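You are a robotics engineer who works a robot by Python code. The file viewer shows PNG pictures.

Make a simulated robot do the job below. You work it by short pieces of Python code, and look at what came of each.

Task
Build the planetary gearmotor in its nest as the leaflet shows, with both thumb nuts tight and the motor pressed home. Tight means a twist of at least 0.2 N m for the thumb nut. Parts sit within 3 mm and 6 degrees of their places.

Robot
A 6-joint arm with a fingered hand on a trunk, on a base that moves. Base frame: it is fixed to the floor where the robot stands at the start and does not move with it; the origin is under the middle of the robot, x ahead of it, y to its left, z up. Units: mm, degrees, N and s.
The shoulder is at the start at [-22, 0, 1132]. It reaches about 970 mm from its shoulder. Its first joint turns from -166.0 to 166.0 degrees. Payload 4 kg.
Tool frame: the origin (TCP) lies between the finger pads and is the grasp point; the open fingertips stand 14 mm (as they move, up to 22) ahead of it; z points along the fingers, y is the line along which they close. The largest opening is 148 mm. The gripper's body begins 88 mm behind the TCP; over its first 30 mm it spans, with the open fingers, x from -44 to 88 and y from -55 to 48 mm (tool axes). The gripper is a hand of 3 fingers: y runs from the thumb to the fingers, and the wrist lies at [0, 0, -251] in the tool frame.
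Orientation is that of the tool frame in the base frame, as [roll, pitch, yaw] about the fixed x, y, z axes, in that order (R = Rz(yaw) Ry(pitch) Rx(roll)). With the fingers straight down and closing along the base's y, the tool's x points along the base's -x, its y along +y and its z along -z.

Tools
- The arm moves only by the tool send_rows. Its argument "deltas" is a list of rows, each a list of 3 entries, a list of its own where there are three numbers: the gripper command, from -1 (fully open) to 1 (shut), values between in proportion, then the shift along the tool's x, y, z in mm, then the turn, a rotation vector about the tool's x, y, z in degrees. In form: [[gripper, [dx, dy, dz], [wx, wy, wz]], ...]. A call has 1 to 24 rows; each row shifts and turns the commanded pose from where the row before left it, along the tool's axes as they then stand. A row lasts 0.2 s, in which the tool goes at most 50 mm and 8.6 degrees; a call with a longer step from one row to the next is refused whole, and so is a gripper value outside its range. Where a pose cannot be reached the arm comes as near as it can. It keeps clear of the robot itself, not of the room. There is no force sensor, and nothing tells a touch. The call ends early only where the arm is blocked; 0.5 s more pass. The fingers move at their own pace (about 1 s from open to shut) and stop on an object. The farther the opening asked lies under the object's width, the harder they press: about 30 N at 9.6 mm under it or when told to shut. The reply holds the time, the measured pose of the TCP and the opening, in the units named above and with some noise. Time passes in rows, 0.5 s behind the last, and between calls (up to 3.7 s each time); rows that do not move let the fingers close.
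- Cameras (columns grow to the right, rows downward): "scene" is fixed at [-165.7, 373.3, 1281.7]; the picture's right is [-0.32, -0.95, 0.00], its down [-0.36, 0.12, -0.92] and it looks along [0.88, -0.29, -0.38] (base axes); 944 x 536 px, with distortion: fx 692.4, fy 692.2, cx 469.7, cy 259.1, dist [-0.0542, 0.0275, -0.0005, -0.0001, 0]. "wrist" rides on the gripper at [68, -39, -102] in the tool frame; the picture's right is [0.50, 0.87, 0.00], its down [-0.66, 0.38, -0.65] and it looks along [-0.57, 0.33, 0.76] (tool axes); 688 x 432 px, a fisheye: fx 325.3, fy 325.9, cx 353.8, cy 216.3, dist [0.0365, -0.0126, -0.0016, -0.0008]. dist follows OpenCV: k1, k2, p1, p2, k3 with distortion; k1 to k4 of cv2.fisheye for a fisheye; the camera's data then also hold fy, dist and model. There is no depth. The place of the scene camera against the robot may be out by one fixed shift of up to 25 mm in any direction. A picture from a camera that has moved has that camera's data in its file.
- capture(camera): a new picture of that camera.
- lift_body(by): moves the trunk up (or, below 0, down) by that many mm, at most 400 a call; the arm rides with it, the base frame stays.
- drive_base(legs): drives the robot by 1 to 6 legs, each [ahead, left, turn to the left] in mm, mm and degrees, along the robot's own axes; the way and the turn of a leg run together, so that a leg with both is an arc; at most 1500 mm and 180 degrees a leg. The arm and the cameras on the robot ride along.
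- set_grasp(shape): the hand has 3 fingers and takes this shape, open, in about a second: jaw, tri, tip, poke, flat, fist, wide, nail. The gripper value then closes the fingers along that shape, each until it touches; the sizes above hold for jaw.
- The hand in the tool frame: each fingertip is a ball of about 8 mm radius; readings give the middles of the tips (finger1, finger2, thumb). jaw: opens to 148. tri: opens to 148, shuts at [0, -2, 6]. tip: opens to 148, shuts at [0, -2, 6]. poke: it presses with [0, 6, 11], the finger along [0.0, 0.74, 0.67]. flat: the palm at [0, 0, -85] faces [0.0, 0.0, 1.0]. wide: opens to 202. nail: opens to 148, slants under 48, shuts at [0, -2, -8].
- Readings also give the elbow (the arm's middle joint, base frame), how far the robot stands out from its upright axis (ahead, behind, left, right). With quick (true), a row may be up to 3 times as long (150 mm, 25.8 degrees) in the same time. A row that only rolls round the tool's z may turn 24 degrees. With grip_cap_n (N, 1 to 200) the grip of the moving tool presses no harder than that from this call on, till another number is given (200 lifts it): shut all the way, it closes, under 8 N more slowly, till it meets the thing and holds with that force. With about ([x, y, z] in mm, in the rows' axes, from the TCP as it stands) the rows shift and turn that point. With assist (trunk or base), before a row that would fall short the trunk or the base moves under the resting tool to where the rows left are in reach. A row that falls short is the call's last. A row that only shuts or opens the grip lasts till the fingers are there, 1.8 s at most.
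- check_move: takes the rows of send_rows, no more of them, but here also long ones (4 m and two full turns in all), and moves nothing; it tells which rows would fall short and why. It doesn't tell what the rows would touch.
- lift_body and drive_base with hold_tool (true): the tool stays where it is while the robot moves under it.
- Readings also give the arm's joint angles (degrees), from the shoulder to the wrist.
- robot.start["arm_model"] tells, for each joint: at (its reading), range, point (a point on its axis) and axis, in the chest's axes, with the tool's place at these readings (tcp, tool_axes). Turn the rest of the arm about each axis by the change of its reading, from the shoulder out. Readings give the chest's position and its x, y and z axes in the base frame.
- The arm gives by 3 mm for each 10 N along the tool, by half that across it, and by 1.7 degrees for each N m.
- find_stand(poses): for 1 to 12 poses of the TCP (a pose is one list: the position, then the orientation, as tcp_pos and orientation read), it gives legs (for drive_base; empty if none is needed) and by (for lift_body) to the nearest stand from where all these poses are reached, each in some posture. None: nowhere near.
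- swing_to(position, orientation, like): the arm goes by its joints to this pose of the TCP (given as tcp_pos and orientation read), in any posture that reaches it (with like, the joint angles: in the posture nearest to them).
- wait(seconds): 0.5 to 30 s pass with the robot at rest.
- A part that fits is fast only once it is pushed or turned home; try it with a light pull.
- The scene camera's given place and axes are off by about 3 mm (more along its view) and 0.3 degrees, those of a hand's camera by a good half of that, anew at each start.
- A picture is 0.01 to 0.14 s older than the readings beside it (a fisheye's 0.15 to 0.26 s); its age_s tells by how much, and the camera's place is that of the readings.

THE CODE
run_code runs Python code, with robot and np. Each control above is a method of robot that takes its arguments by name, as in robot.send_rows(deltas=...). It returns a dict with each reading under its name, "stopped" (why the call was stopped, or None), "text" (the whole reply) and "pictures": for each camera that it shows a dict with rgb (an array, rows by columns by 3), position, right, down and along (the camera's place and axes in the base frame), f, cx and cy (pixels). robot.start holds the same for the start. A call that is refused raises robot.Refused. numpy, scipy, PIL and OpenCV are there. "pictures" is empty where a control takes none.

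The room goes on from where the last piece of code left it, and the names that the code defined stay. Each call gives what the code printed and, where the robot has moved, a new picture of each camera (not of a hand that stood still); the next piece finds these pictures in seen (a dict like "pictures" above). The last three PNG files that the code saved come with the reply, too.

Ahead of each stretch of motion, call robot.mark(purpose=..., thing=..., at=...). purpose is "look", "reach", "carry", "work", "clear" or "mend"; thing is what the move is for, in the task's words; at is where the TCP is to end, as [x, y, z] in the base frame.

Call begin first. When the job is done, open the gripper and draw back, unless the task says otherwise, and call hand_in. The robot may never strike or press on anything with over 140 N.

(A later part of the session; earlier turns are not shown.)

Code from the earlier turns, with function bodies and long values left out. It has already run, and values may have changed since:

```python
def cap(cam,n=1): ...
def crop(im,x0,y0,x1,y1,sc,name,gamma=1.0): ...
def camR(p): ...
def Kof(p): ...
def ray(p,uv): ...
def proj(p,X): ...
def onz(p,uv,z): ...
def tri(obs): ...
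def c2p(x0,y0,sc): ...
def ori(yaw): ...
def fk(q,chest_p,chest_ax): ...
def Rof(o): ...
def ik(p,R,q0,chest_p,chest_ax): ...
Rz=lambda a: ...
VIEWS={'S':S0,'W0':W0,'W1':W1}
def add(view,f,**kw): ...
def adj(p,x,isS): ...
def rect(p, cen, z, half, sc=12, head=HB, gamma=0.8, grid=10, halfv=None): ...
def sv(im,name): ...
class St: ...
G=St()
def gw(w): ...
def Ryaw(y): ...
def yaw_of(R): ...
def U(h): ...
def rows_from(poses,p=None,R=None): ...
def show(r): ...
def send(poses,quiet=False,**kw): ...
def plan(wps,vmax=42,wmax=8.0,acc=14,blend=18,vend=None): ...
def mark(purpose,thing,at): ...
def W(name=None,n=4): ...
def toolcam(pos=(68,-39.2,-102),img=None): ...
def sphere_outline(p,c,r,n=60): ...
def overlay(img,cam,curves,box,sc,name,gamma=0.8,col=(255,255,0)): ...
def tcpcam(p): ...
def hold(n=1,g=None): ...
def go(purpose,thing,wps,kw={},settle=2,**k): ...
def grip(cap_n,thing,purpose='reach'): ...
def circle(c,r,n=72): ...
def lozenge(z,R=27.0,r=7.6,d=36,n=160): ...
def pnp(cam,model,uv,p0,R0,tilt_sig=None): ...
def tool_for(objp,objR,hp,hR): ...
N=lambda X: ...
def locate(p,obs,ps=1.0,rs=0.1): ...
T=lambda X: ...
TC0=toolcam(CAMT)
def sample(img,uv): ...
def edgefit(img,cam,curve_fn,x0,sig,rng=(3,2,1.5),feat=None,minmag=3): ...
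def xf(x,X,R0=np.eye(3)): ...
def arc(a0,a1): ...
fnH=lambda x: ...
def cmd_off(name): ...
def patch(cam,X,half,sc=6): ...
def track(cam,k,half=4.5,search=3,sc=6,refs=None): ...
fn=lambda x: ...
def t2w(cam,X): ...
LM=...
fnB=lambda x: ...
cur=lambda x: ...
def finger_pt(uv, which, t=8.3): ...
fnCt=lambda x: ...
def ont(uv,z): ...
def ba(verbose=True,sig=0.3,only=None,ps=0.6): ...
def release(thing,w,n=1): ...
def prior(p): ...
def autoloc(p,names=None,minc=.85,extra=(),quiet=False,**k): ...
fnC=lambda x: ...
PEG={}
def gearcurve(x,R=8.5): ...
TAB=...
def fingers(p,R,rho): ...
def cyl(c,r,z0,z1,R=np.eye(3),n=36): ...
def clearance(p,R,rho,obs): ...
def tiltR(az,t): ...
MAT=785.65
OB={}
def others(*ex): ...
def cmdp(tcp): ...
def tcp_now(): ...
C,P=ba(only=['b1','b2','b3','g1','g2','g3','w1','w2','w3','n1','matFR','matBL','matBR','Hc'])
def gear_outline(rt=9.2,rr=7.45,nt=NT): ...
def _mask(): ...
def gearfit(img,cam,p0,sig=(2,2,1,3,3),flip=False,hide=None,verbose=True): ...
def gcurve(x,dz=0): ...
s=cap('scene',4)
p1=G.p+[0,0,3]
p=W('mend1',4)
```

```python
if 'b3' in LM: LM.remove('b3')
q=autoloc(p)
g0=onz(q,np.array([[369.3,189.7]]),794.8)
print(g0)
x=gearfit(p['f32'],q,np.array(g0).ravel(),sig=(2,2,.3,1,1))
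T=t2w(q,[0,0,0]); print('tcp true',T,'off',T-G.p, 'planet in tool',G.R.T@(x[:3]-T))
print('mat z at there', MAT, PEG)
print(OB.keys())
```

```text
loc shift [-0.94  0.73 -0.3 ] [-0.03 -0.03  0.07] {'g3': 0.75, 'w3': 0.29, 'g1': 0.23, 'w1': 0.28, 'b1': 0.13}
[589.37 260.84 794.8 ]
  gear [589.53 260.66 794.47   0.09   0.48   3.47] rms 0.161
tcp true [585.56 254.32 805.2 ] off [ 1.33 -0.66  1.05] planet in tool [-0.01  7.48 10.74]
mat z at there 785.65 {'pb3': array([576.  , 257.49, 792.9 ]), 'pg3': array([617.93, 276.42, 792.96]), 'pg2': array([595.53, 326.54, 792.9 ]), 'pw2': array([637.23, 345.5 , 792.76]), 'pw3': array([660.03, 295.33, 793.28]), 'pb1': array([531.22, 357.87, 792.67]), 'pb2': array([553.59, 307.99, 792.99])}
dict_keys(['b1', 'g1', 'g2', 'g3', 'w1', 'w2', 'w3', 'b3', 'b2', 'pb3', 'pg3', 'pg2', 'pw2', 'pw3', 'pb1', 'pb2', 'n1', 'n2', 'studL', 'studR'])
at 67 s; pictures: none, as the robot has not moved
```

```python
OFFM=np.array([1.4,-0.8,1.0])
P['b3']=x[:3].copy(); OB['b3']=cyl((x[0],x[1],0),9.2,MAT,794.8)
tgt=np.r_[x[:2],MAT+16.9]-G.R@[0,0.6,0]
for rho in (27,22,17): print(rho,clearance(tgt,G.R,rho,others('b3')))
go('mend','brown planet',[dict(p=cmdp(tgt),w=28,v=5)],settle=2)
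mark('mend','brown planet',G.p)
send(hold(1,gw(13))+hold(3,gw(13)),grip_cap_n=12)
p=W('b3g',4); crop(p['f32'],270,110,450,290,5,'wz.png',0.8)
```

```text
27 (np.float64(-0.4), 'b2')
22 (np.float64(2.8), 'b2')
17 (np.float64(1.5), 'pb3')
t 68.2 tcp [588.2 258.7 802.3] cmd [587.81 260.95 801.55] err [ 0.39 -2.25  0.75] rot err [-0.05 -0.08  0.2 ] yaw 148.0 w 28.7 stopped None
   tips [[19.2, 11.3, 5.7], [-18.2, 10.5, 4.9], [0.2, -21.3, 6.1]] q [-22.2, 41.6, 0.0, 107.5, -7.1, 24.4, -4.7]
t 69.7 tcp [588.3 259.9 803.4] cmd [587.81 260.95 801.55] err [ 0.49 -1.05  1.85] rot err [-0.05 -0.08  0.2 ] yaw 148.0 w 16.8 stopped None
   tips [[10.2, 5.7, 3.4], [-11.4, 6.7, 3.5], [-0.1, -12.7, 3.8]] q [-22.3, 41.5, 0.0, 107.5, -7.1, 24.5, -4.8]
at 70 s; pictures: scene, wrist, wz.png
```

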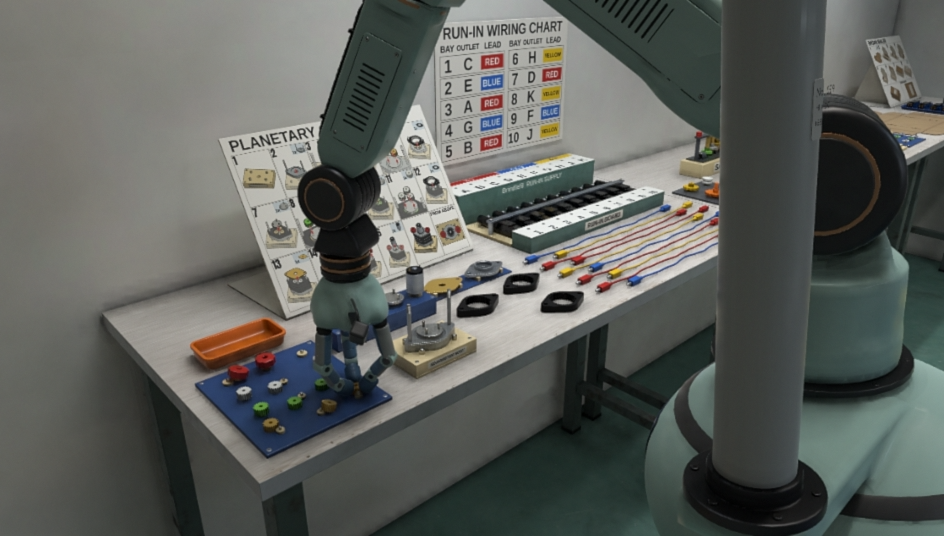

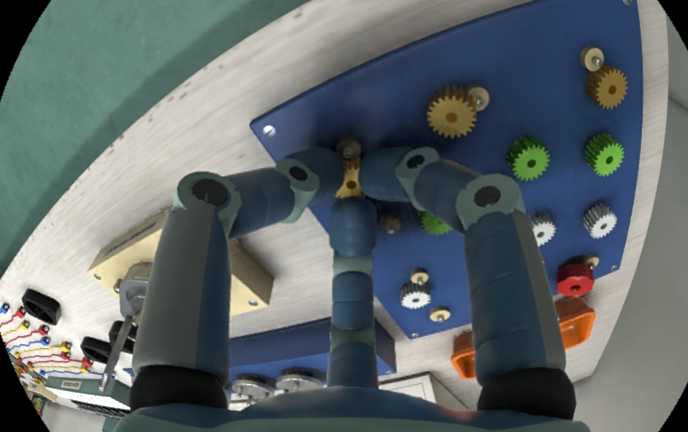

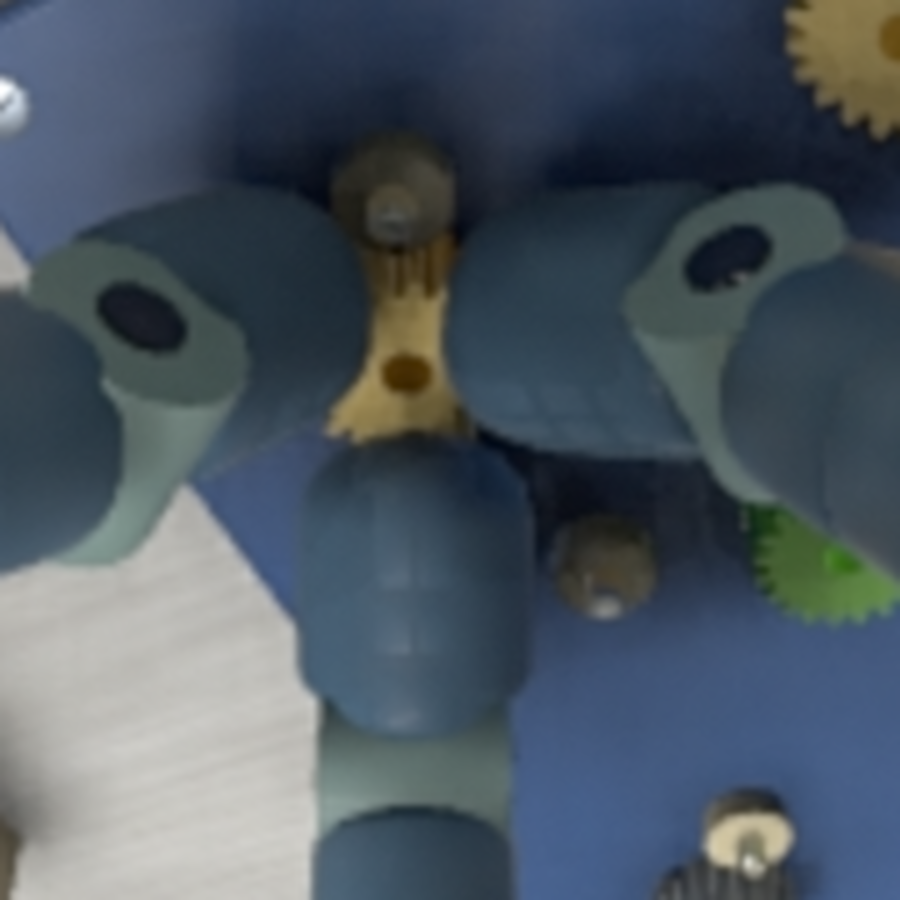

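```python
go('mend','brown planet',[dict(p=G.p+[0,0,6],v=2.5)],settle=2)
p=W('b3l',4); crop(p['f32'],270,110,450,290,5,'wz.png',0.8)
```

```text
t 71.0 tcp [587.5 258.6 808.6] cmd [587.81 260.95 807.55] err [-0.31 -2.35  1.05] rot err [-0.05 -0.08  0.2 ] yaw 148.0 w 13.7 stopped None
   tips [[11.7, 7.6, 4.8], [-11.9, 6.5, 6.2], [-0.4, -15.0, 5.9]] q [-22.3, 40.8, 0.0, 107.7, -7.0, 25.0, -4.8]
at 71 s; pictures: scene, wrist, wz.png
```

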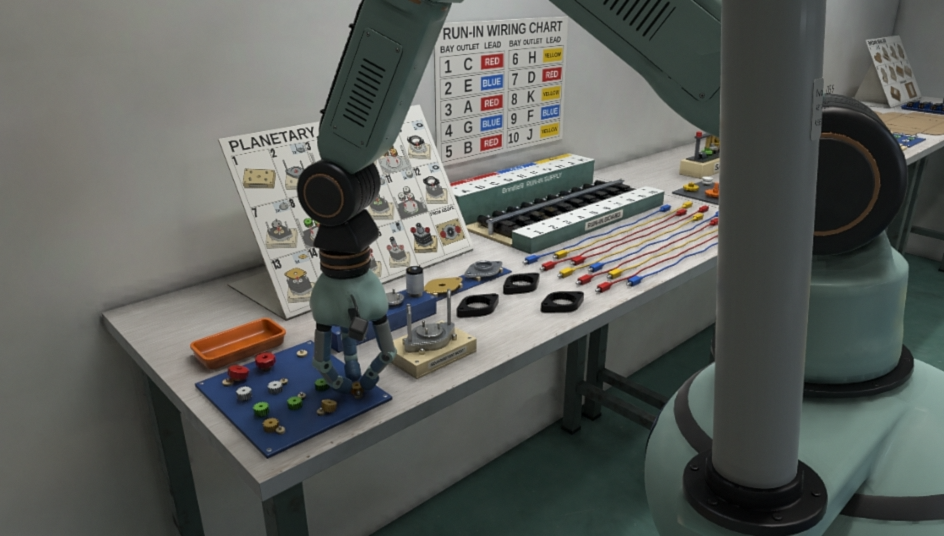

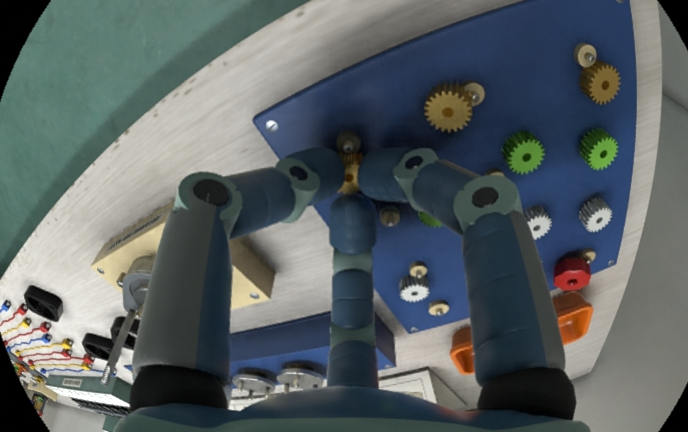

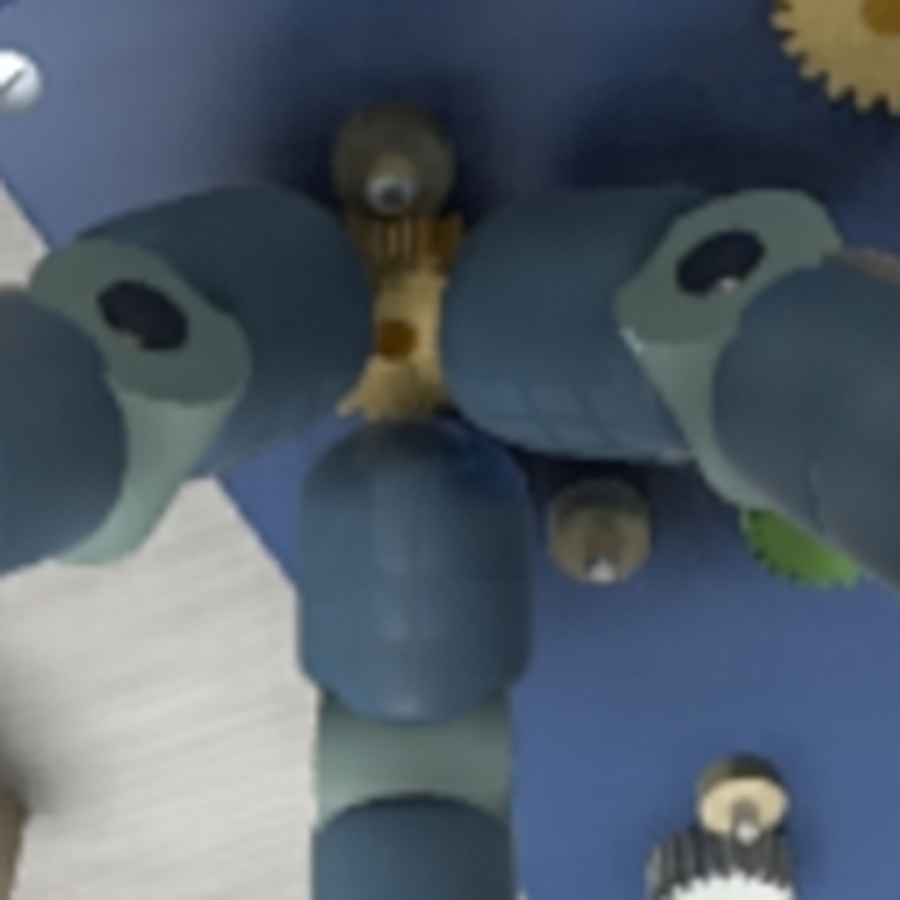

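```python
for i,(pp,RR,g,r) in enumerate(G.log):
    t=np.array(r['fingertips']); rho=np.hypot(t[:,0],t[:,1])
    print(i,r['time'],r.get('shape'),'cmd',pp.round(1),'dz %.1f'%(r['tcp_pos'][2]-pp[2]),'wcmd %.0f'%((1-g)*74),'w',r['width'],'rho',rho.round(1),'z',t[:,2])
print(TAB)
```

```text
0 4.4 jaw cmd [704.5   1.7 872. ] dz -0.7 wcmd 82 w 78.0 rho [44.2 45.2 49. ] z [5.8 6.2 5.6]
1 7.0 jaw cmd [701.3   1.7 801. ] dz 1.7 wcmd 82 w 81.5 rho [48.1 48.2 49. ] z [6.2 5.5 5.6]
2 8.1 jaw cmd [702.    1.7 794.7] dz 2.0 wcmd 82 w 81.5 rho [48.1 48.2 49. ] z [6.2 5.5 5.6]
3 9.6 jaw cmd [702.    1.7 794.7] dz 1.7 wcmd 0 w 52.9 rho [34.6 35.5 32.6] z [6.  5.8 4.3]
4 11.9 jaw cmd [659.  142.4 828. ] dz 1.1 wcmd 0 w 52.5 rho [35.6 34.2 32.6] z [6.3 3.8 4.3]
5 12.8 jaw cmd [660.5 143.5 820.4] dz 3.9 wcmd 0 w 52.5 rho [35.6 33.9 31.2] z [6.3 4.6 4.5]
6 14.1 jaw cmd [660.5 143.5 820.4] dz 1.8 wcmd 68 w 68.6 rho [41.6 42.5 41.8] z [5.8 6.1 6.4]
7 16.9 jaw cmd [702.5 316.  850. ] dz 1.0 wcmd 36 w 35.4 rho [25.9 25.5 26.1] z [6.2 5.6 6. ]
8 17.9 jaw cmd [702.7 316.3 805.6] dz 0.7 wcmd 36 w 34.8 rho [25.9 25.5 26.1] z [6.2 5.6 6. ]
9 19.3 jaw cmd [702.7 316.3 805.6] dz 0.8 wcmd 0 w 16.5 rho [14.3 14.1 11.7] z [5.1 5.  4.3]
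10 22.1 jaw cmd [657.9 141.  833. ] dz 1.3 wcmd 0 w 16.3 rho [14.5 14.1 11.7] z [5.5 5.  4.3]
11 23.3 jaw cmd [658.7 141.7 826.6] dz 1.7 wcmd 0 w 16.3 rho [14.5 14.1 11.7] z [5.5 5.  4.3]
12 25.2 jaw cmd [658.7 141.7 825.4] dz 1.2 wcmd 30 w 30.0 rho [17.7 16.6 18. ] z [3.1 3.6 3.1]
13 26.8 jaw cmd [658.7 141.7 857.4] dz 0.2 wcmd 30 w 30.8 rho [22.6 22.8 22.8] z [5.8 6.5 6.5]
14 30.3 nail cmd [658.7 141.7 857.4] dz 0.2 wcmd 38 w 38.6 rho [26.8 27.  27.5] z [-8.5 -7.9 -8.6]
15 37.8 jaw cmd [658.7 141.7 857.4] dz 0.2 wcmd 2 w 51.9 rho [ 6.3  9.5 70.6] z [6.  5.6 6.4]
16 39.3 jaw cmd [668.2 132.5 839.3] dz 0.8 wcmd 2 w 25.2 rho [ 6.3  7.  38.2] z [6.7 6.7 5.9]
17 41.1 jaw cmd [668.2 132.5 839.3] dz 0.8 wcmd 2 w 0.1 rho [5.5 5.7 6.2] z [5.4 6.2 4.6]
18 42.8 jaw cmd [657.6 140.5 839.8] dz 0.7 wcmd 2 w 0.1 rho [5.5 5.7 6.2] z [5.4 6.2 4.6]
19 43.9 jaw cmd [657.3 141.3 826.8] dz 5.2 wcmd 2 w 0.1 rho [5.5 5.7 6.2] z [5.4 6.2 4.6]
20 47.1 jaw cmd [737.4 257.5 858.3] dz 0.4 wcmd 46 w 45.4 rho [31.  30.6 31. ] z [5.1 6.4 6.1]
21 48.2 jaw cmd [736.1 257.3 824.6] dz 1.2 wcmd 46 w 45.4 rho [31.  30.6 31. ] z [5.1 6.4 6.1]
22 49.3 jaw cmd [736.1 257.3 824.6] dz 0.9 wcmd 0 w 30.5 rho [23.1 24.8 22.4] z [5.9 6.3 6.2]
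23 50.8 jaw cmd [736.1 257.3 876.6] dz 1.2 wcmd 0 w 31.0 rho [23.1 25.2 22.4] z [5.9 4.3 6.2]
24 52.9 jaw cmd [655.8 140.3 853.7] dz 0.6 wcmd 0 w 31.4 rho [24.2 25.2 21.4] z [5.8 5.1 4.7]
25 54.2 jaw cmd [655.4 139.9 843.7] dz 1.5 wcmd 0 w 31.5 rho [23.5 25.1 21.4] z [5.4 5.  4.7]
26 55.3 jaw cmd [655.4 139.9 830.7] dz -0.6 wcmd 0 w 31.4 rho [24.4 23.9 20.9] z [5.9 5.1 6. ]
27 56.4 jaw cmd [655.4 139.9 830.7] dz -0.2 wcmd 52 w 51.9 rho [34.7 34.6 34.3] z [6.3 5.9 6.6]
28 58.6 jaw cmd [585.8 260.2 824.6] dz 0.5 wcmd 29 w 29.1 rho [21.6 22.2 22.6] z [6.2 5.2 6.4]
29 60.0 jaw cmd [585.1 260.9 801.8] dz 1.0 wcmd 29 w 29.2 rho [22.3 22.2 23.2] z [5.2 5.2 5.3]
30 61.3 jaw cmd [593.1 260.9 801.8] dz 1.4 wcmd 19 w 18.8 rho [17.5 17.2 17.2] z [6.7 5.8 6.7]
31 62.7 jaw cmd [588.  255.1 801.8] dz 0.6 wcmd 30 w 29.9 rho [23.3 23.5 22.9] z [5.7 5.8 5.7]
32 63.4 jaw cmd [584.2 255.  801.2] dz 0.9 wcmd 30 w 29.9 rho [23.3 23.5 22.9] z [5.7 5.8 5.7]
33 65.3 jaw cmd [584.2 255.  801.2] dz 3.1 wcmd 0 w 7.9 rho [14.3 12.2  1.1] z [5.4 3.8 2.4]
34 66.9 jaw cmd [584.2 255.  804.2] dz 1.1 wcmd 38 w 38.7 rho [27.  27.5 27.8] z [5.8 6.  6.6]
35 68.2 jaw cmd [587.8 261.  801.6] dz 0.8 wcmd 28 w 28.7 rho [22.3 21.  21.3] z [5.7 4.9 6.1]
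36 69.7 jaw cmd [587.8 261.  801.6] dz 1.9 wcmd 13 w 16.8 rho [11.7 13.2 12.7] z [3.4 3.5 3.8]
37 71.0 jaw cmd [587.8 261.  807.6] dz 1.1 wcmd 13 w 13.7 rho [14.  13.6 15. ] z [4.8 6.2 5.9]
{'F': array([[  5.7,  22.4,  -6.2,  37.9, -36.8],
       [ 15.3,  31.7,  -7.3,  46.5, -37.5],
       [ 25.7,  41.5,  -7.8,  53.5, -39.4],
       [ 48.5,  60.7, -11.2,  64.6, -44.7],
       [ 82. ,  78.5, -14.6,  67. , -46.3]]), 'T': array([[  6. ,  16. , -12. ,  39. , -36. ],
       [ 15.3,  25.3, -12.4,  47.8, -37.4],
       [ 26. ,  36.9, -13. ,  56.6, -40. ],
       [ 49. ,  54.4, -14.5,  67.1, -45.2],
       [ 82. ,  79. , -15. ,  66.5, -46. ]])}
at 71 s; pictures: none, as the robot has not moved
```

```python
tgt=np.r_[P['b3'][:2],MAT+14.8]-G.R@[0,0.3,0]
mark('mend','brown planet',cmdp(tgt))
ps=hold(2,gw(22)); send(ps+[],quiet=True,grip_cap_n=200) if False else None
G0=G.p.copy()
ps=[(G0,G.R,gw(22))]+[(G0+(cmdp(tgt)-G0)*f,G.R,gw(22)) for f in (0.15,0.5,0.8,1,1,1)]
send(ps,grip_cap_n=200)
p=W('b3d',4); crop(p['f32'],270,110,450,290,5,'wz.png',0.8)
```

```text
t 72.8 tcp [588.1 259.9 801.6] cmd [587.97 261.2  799.45] err [ 0.13 -1.3   2.15] rot err [-0.14 -0.03  0.2 ] yaw 148.0 w 23.0 stopped None
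   tips [[15.2, 8.4, 5.6], [-15.6, 9.2, 6.3], [-0.3, -19.3, 5.9]] q [-22.3, 41.9, 0.0, 107.3, -7.2, 24.5, -4.6]
at 73 s; pictures: scene, wrist, wz.png
```

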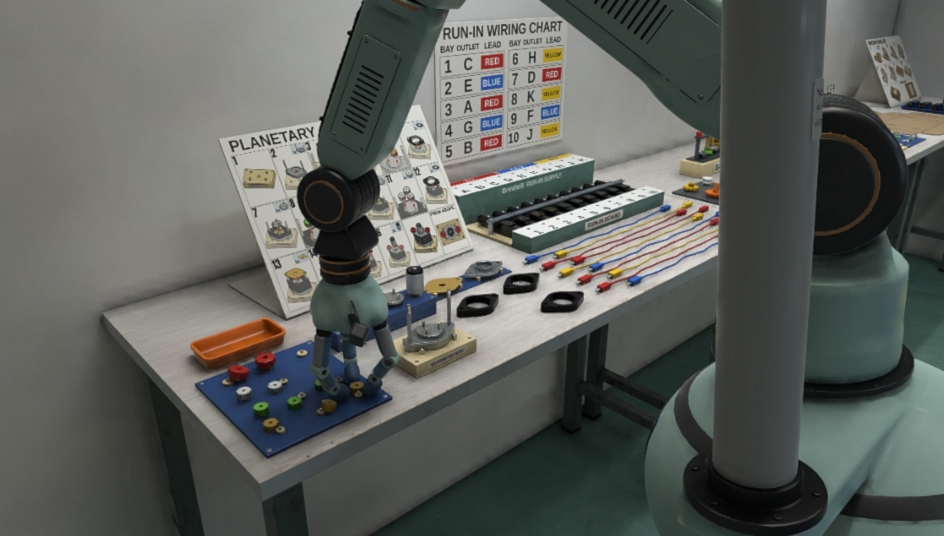

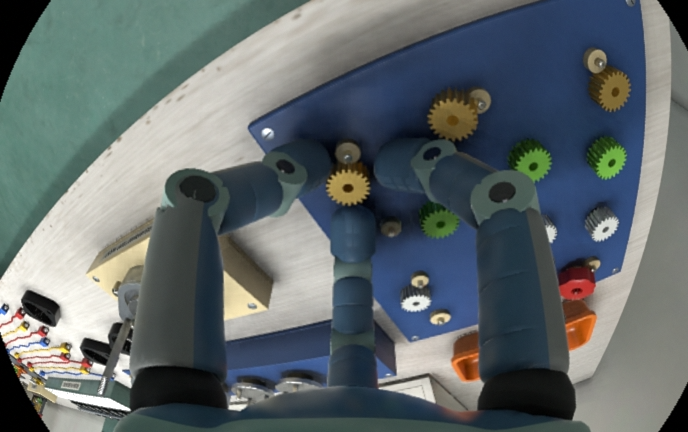

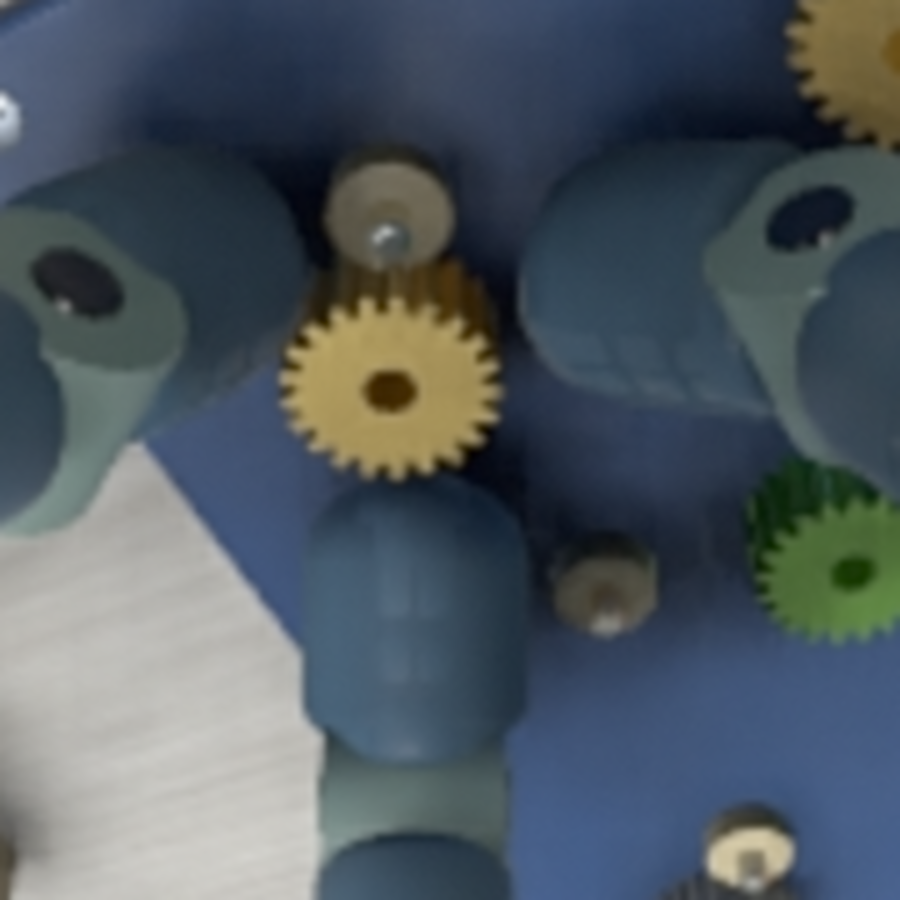

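```python
mark('mend','brown planet',G.p)
send(hold(1,gw(14))+hold(3,gw(14)),grip_cap_n=5)
p=W('b3g2',4); crop(p['f32'],270,110,450,290,5,'wz.png',0.8)
```

```text
t 73.8 tcp [587.3 260.5 800. ] cmd [587.97 261.2  799.45] err [-0.67 -0.7   0.55] rot err [-0.05 -0.08  0.2 ] yaw 148.0 w 19.6 stopped None
   tips [[11.8, 7.1, 4.1], [-11.7, 7.5, 3.3], [0.6, -15.8, 4.8]] q [-22.3, 42.0, 0.0, 107.3, -7.2, 24.3, -4.6]
at 74 s; pictures: scene, wrist, wz.png
```

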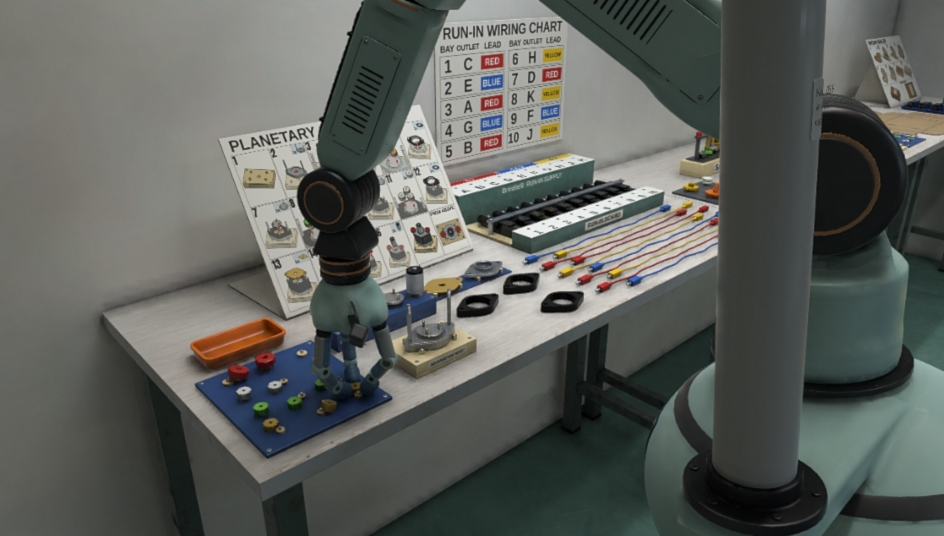

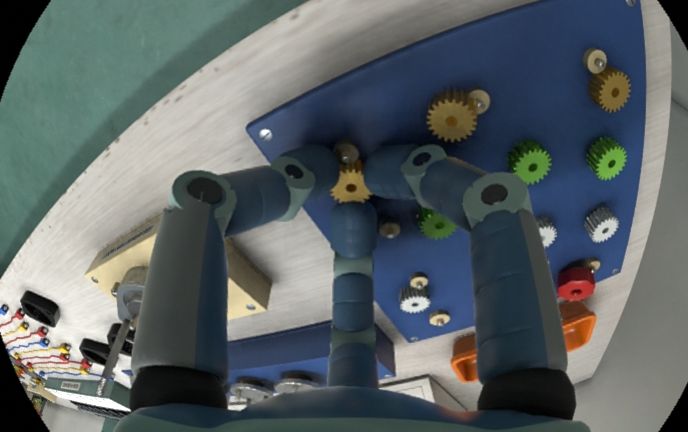

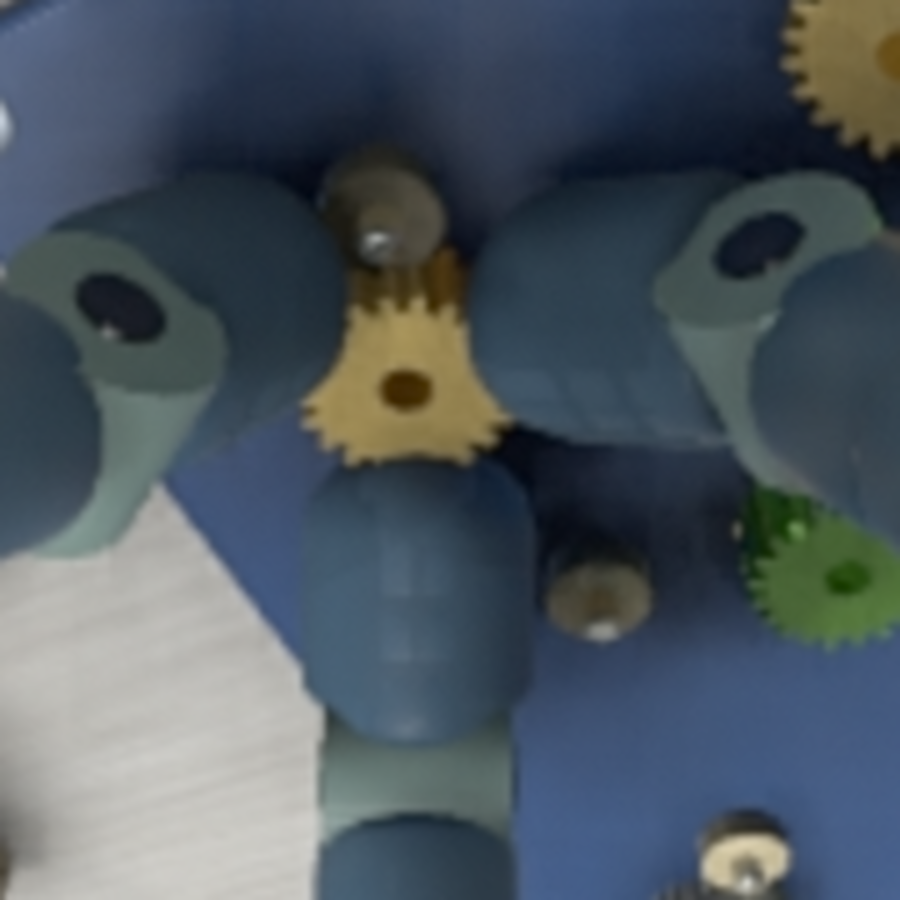

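```python
go('mend','brown planet',[dict(p=G.p+[0,0,10],v=4)],settle=2)
p=W('b3l2',4); crop(p['f32'],270,110,450,290,5,'wz.png',0.8)
```

```text
t 75.3 tcp [588.3 259.4 811.2] cmd [587.97 261.2  809.45] err [ 0.33 -1.8   1.75] rot err [-0.05 -0.08  0.2 ] yaw 148.0 w 13.3 stopped None
   tips [[8.0, 4.1, 2.7], [-7.0, 4.4, 2.8], [-0.2, -10.9, 3.8]] q [-22.3, 40.5, 0.0, 107.8, -6.9, 25.2, -4.9]
at 75 s; pictures: scene, wrist, wz.png
```

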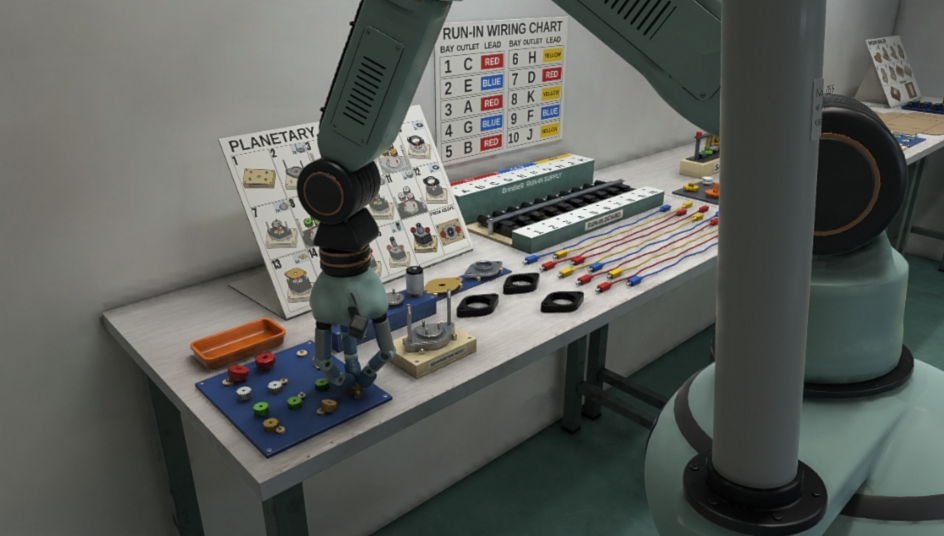

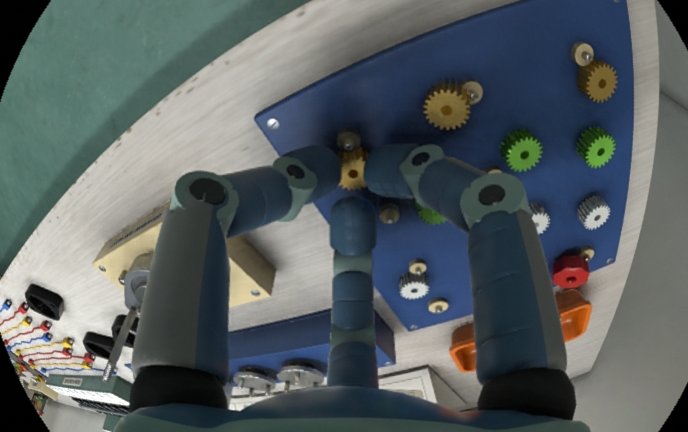

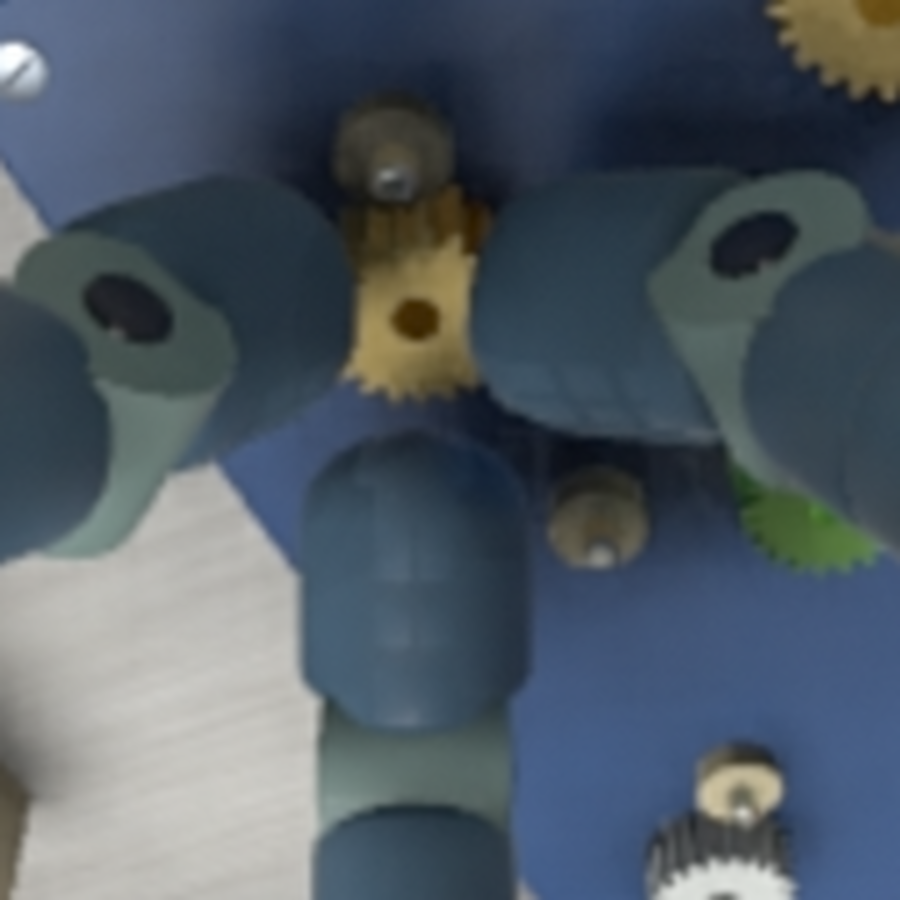

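```python
p=W('tmp',2); print(p['r']['text']); print(list(VIEWS.keys()))
crop(p['f32'],270,110,450,290,5,'wz.png',0.8)
for k,v in VIEWS.items():
    if 'nail' in k.lower(): print(k)
print(robot.start['text'])
```

```text
taken
['S', 'W0', 'W1', 'W2', 'W3', 'W5', 'W6', 'W7', 'W8', 'W10', 'W11', 'W12', 'W13', 'W14', 'mend0', 'mend1', 'b3g', 'b3l', 'b3d', 'b3g2', 'b3l2', 'tmp']
time: 0.0
tcp_pos: [346.1, -221.7, 1019.7]
orientation: [179.9, 0.0, 179.9]
width: 147.8
shape: jaw
fingertips: [[70.8, 40.4, 6.0], [-70.5, 41.2, 5.6], [-0.2, -82.3, 6.6]]
joint angles: [32.4, 11.7, 0.0, 115.0, 5.3, 47.3, -125.7]
elbow: [117.4, -61.0, 1476.6]
trunk travel left (down, up): [-281.0, 36.0]
robot x, y, heading: [-3.0, 1.3, -0.1]
stands out: [429.0, 273.0, 348.0, 312.0]
chest position: [-52.3, -1.3, 1135.6]
chest axes: [[0.9921, 0.0, -0.1256], [0.0, 1.0, 0.0], [0.1256, 0.0, 0.9921]]
at 75 s; pictures: wz.png
```

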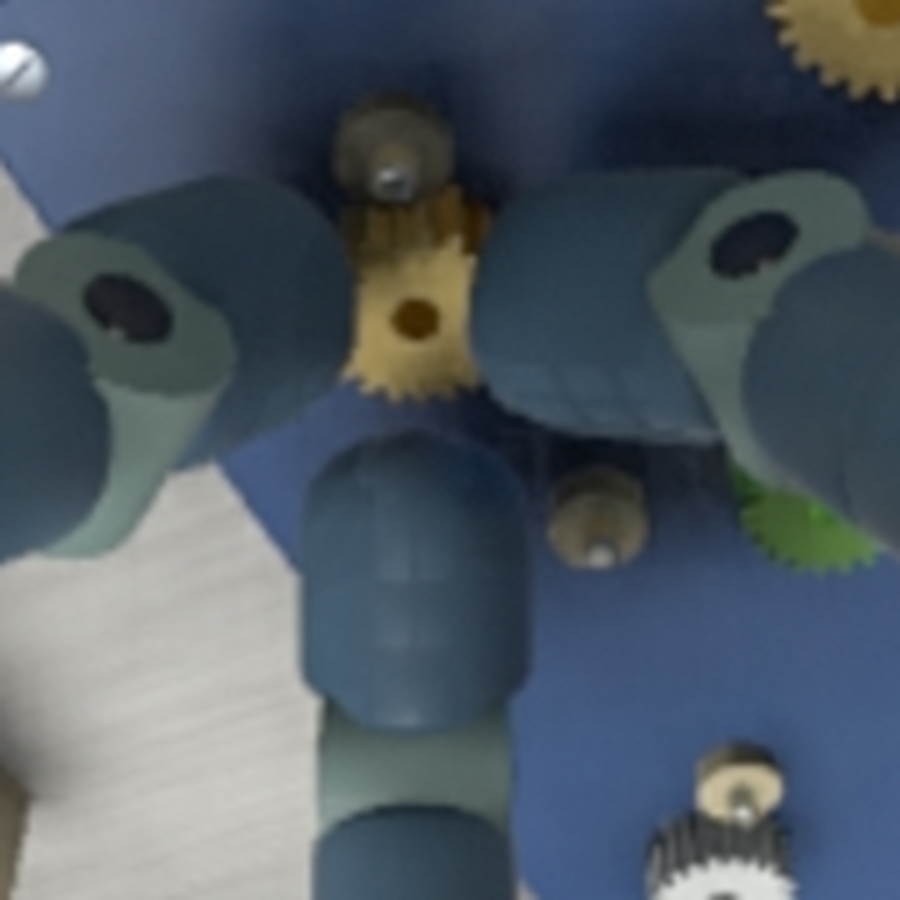

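```python
ims=[]
for nm,li in [('b3g',36),('b3l',37),('b3d',38),('b3g2',39),('b3l2',40)]:
    t=np.array(G.log[li][3]['fingertips']); cs=[]
    for k,tt in enumerate(t):
        e=U((30,150,-90)[k]); c=tt+e*2.2+[0,0,0.6 if k<2 else 0.1]
        cs.append(sphere_outline(TC0,c,9.7))
    ims.append(overlay(VIEWS[nm]['f32'],TC0,cs,(290,130,420,260),4,None))
    print(nm,G.log[li][3]['time'],VIEWS[nm].get('age_s'))
ims.append(ims[0]*0)
sv(np.vstack([np.hstack(ims[:3]),np.hstack(ims[3:])]),'cmp.png')
ims=[]
for nm in ['W7','W8','W10','W11']:
    ims.append(overlay(VIEWS[nm]['f32'],TC0,[],(200,90,500,300),2,None))
sv(np.vstack([np.hstack(ims[:2]),np.hstack(ims[2:])]),'old.png')
```

```text
b3g 69.7 0.236
b3l 71.0 0.233
b3d 72.8 0.228
b3g2 73.8 0.226
b3l2 75.3 0.239
at 75 s; pictures: cmp.png, old.png
```

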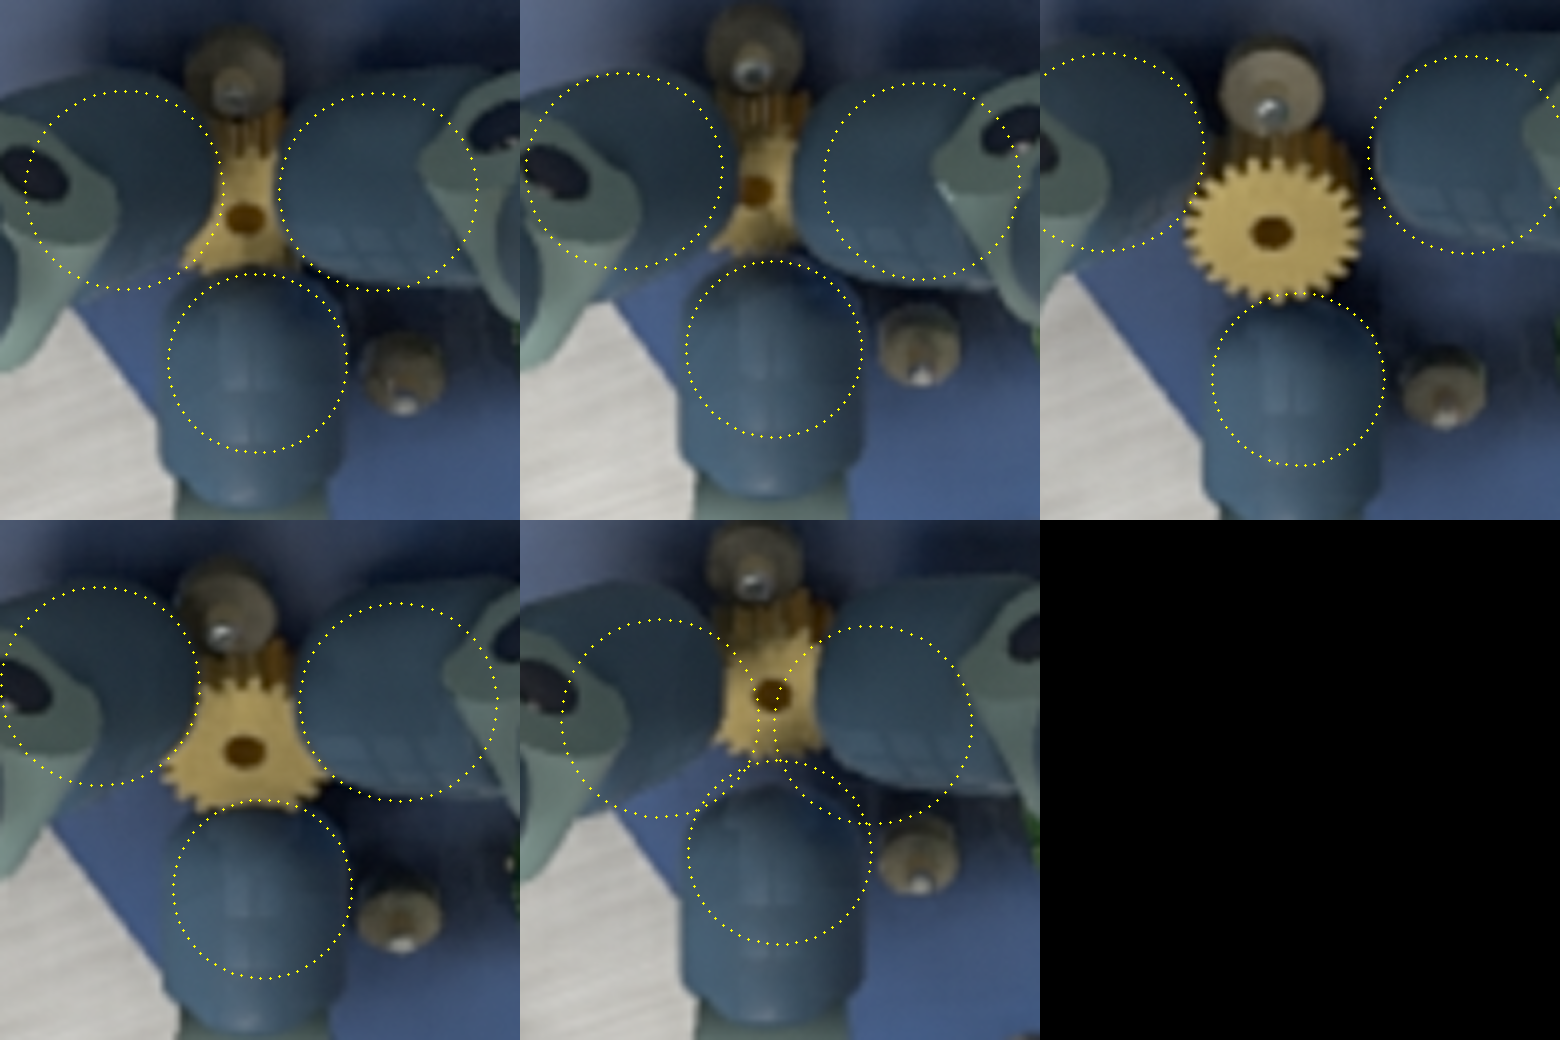

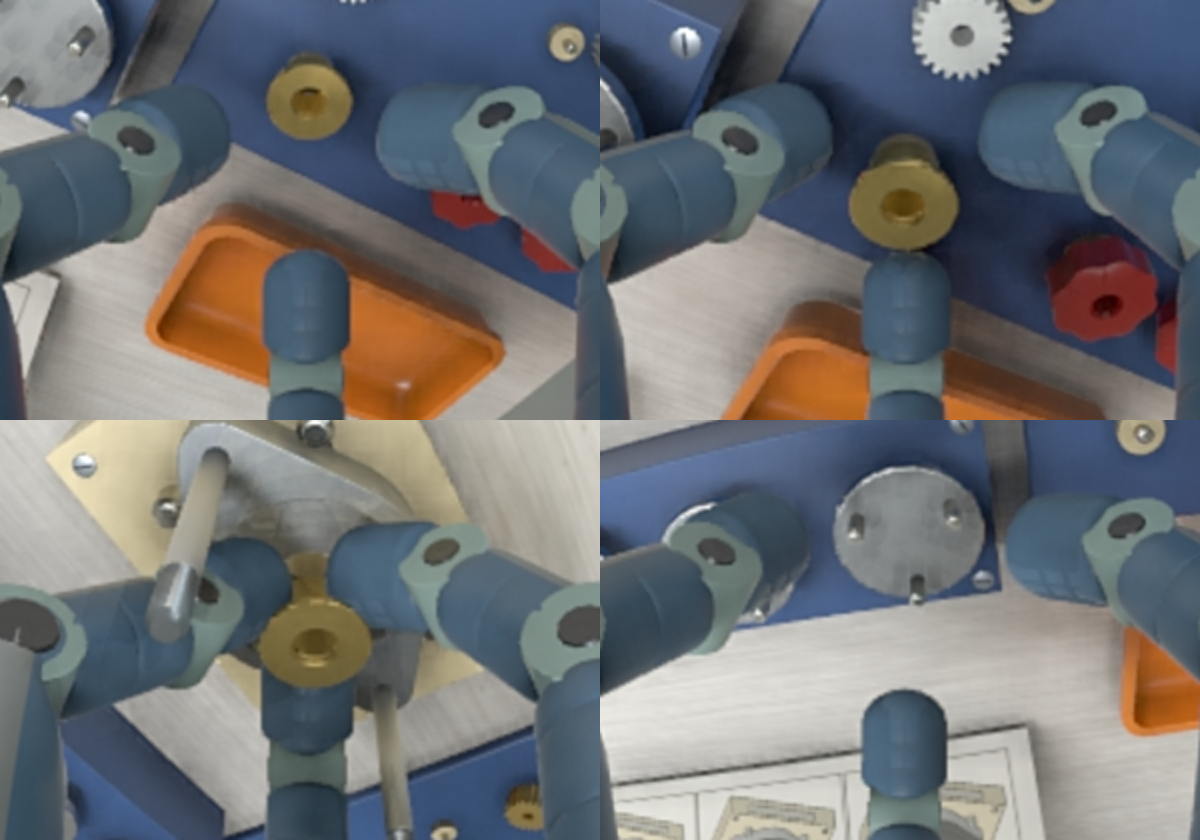

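```python
ims=[]
for nm in ['W12','W13','W14','W2']:
    print(nm,VIEWS[nm].get('cmd',[None])[0])
    ims.append(overlay(VIEWS[nm]['f32'],TC0,[],(260,100,460,280),4,None))
sv(np.vstack([np.hstack(ims[:2]),np.hstack(ims[2:])]),'old.png')
import glob; print(sorted(glob.glob('*.png')))
```

```text
W12 [655.81 140.33 853.73]
W13 [655.41 139.93 830.73]
W14 [585.82 260.22 824.55]
W2 [704.55   1.75 872.  ]
['a.png', 'b.png', 'c.png', 'cmp.png', 'old.png', 's.png', 'w.png', 'wz.png']
at 75 s; pictures: old.png
```

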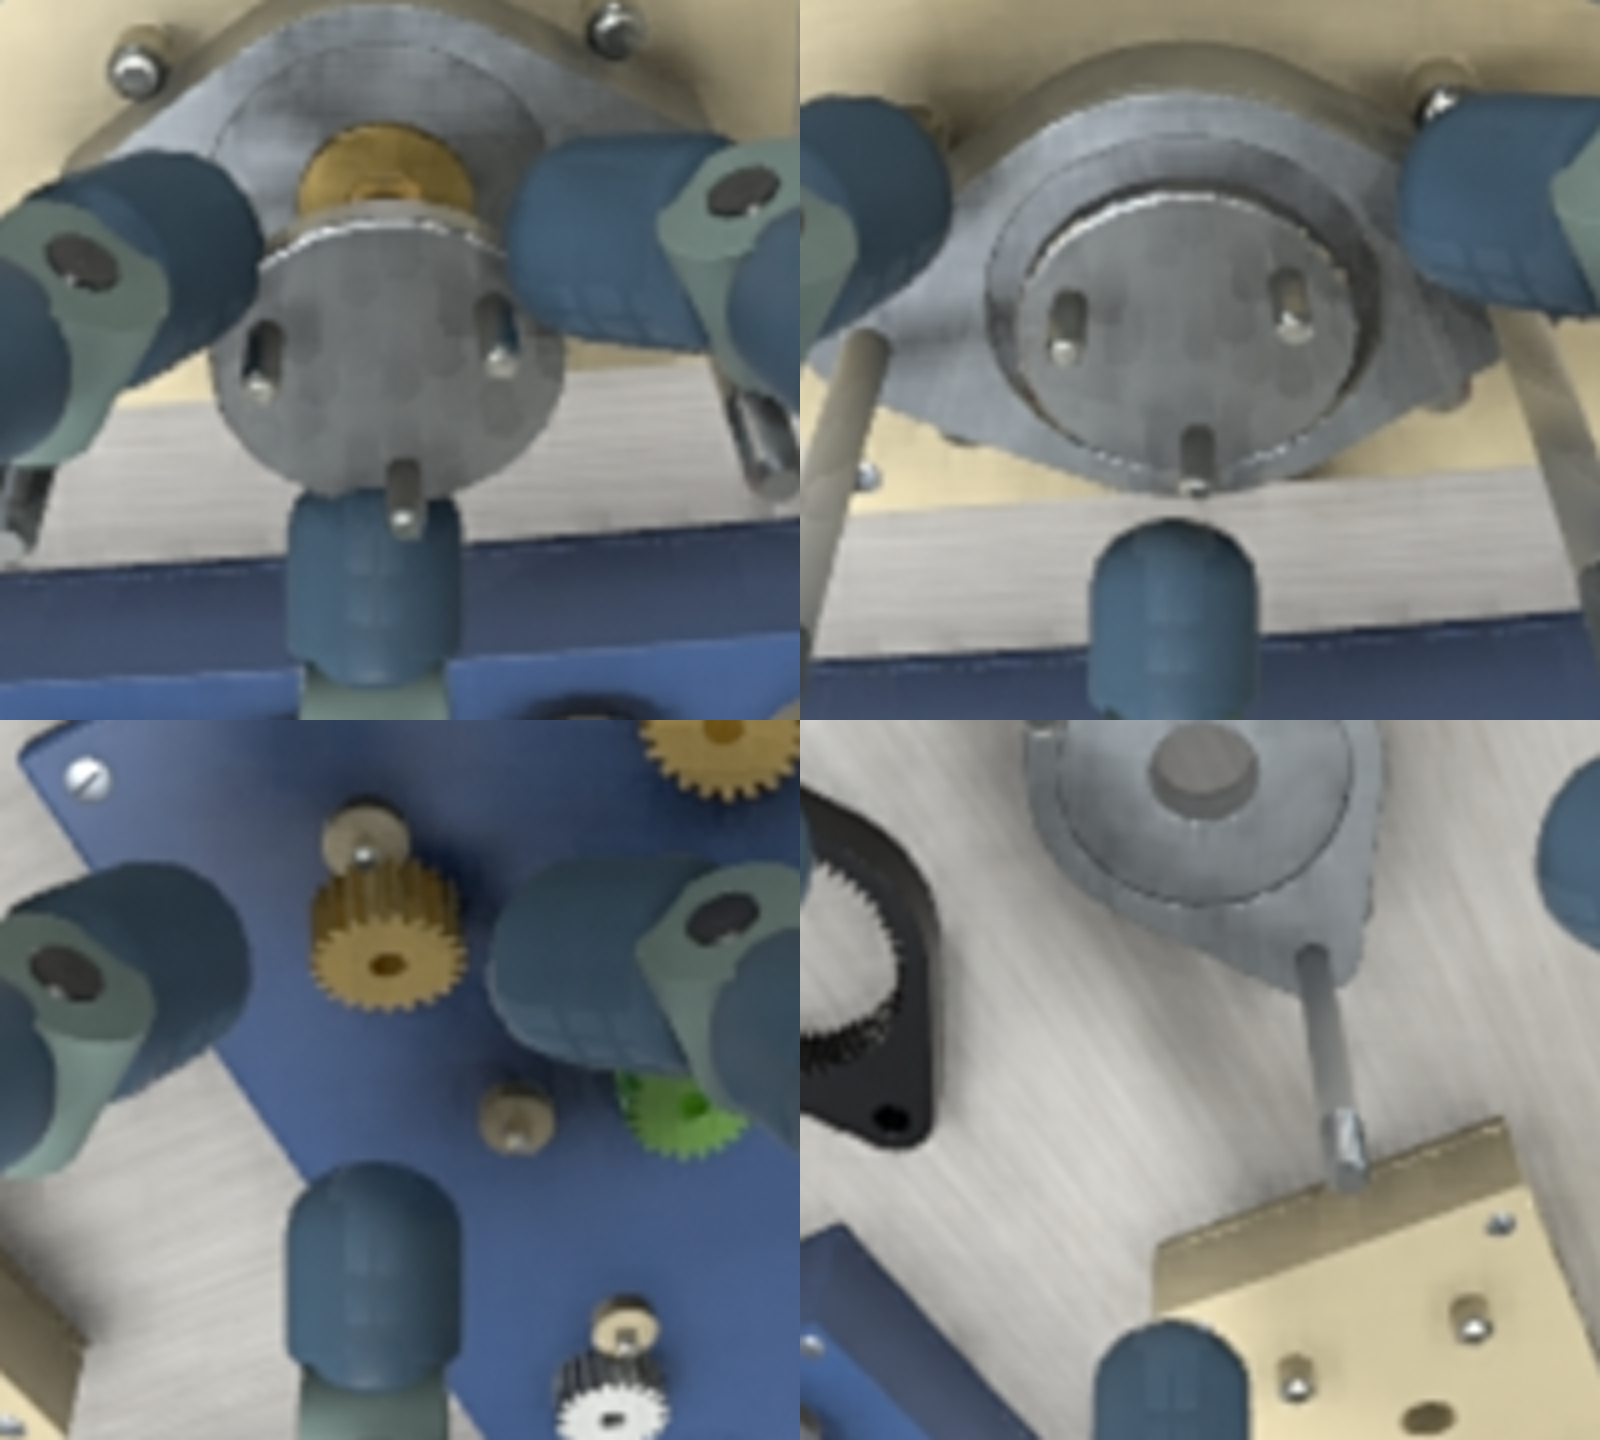

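```python
p=VIEWS['b3l2']; q=autoloc(p)
g0=np.array(onz(q,np.array([[353.0,173.6]]),794.6)).ravel(); print(g0, P['b3'])
T=t2w(q,[0,0,0]); print('off',T-G.p)
tgt=np.r_[g0[:2],802.15]-G.R@[0,0.3,0]
c=tgt-np.r_[(T-G.p)[:2],1.0]
print(c)
mark('mend','brown planet',c)
G0=G.p.copy()
ps=[(G0+(c-G0)*f,G.R,gw(21)) for f in (0.1,0.3,0.6,0.85,1,1)]
send(ps,grip_cap_n=200)
send(hold(1,1.0),grip_cap_n=6)
p=W('b3g3',2); crop(p['f32'],270,110,450,290,4,'a.png',0.8)
r=robot.wait(seconds=0.5); G.last=r; show(r)
p=W('b3g4',2); crop(p['f32'],270,110,450,290,4,'b.png',0.8)
```

```text
loc shift [-0.2  -0.41  0.67] [ 0.01  0.01 -0.08] {'matFR': 0.18, 'g2': 0.11, 'w3': 0.2, 'g1': 0.27, 'w1': 0.2, 'b1': 0.15, 'b2': 0.15}
[589.19 259.53 794.6 ] [589.53 260.66 794.47]
off [ 1.6  -1.33  1.98]
[587.43 260.6  801.15]
t 76.8 tcp [587.5 258.9 802.4] cmd [587.43 260.6  801.15] err [ 0.07 -1.7   1.25] rot err [-0.14 -0.03  0.2 ] yaw 148.0 w 20.2 stopped None
   tips [[15.9, 9.1, 6.8], [-15.6, 9.2, 6.6], [0.1, -18.3, 5.7]] q [-22.3, 41.6, 0.0, 107.6, -7.1, 24.4, -4.7]
t 77.7 tcp [587.6 259.  802.6] cmd [587.43 260.6  801.15] err [ 0.17 -1.6   1.45] rot err [-0.05 -0.08  0.2 ] yaw 148.0 w 12.1 stopped None
   tips [[11.0, 5.9, 4.9], [-11.9, 7.6, 4.6], [-0.1, -13.1, 6.6]] q [-22.3, 41.6, 0.0, 107.6, -7.1, 24.4, -4.7]
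t 78.2 tcp [587.5 258.9 802.7] cmd [587.43 260.6  801.15] err [ 0.07 -1.7   1.55] rot err [-0.05 -0.08  0.2 ] yaw 148.0 w 11.8 stopped None
   tips [[11.0, 5.9, 4.9], [-11.9, 7.6, 4.6], [-0.1, -13.1, 6.6]] q [-22.3, 41.5, 0.0, 107.6, -7.1, 24.4, -4.7]
at 78 s; pictures: scene, wrist, a.png, b.png
```

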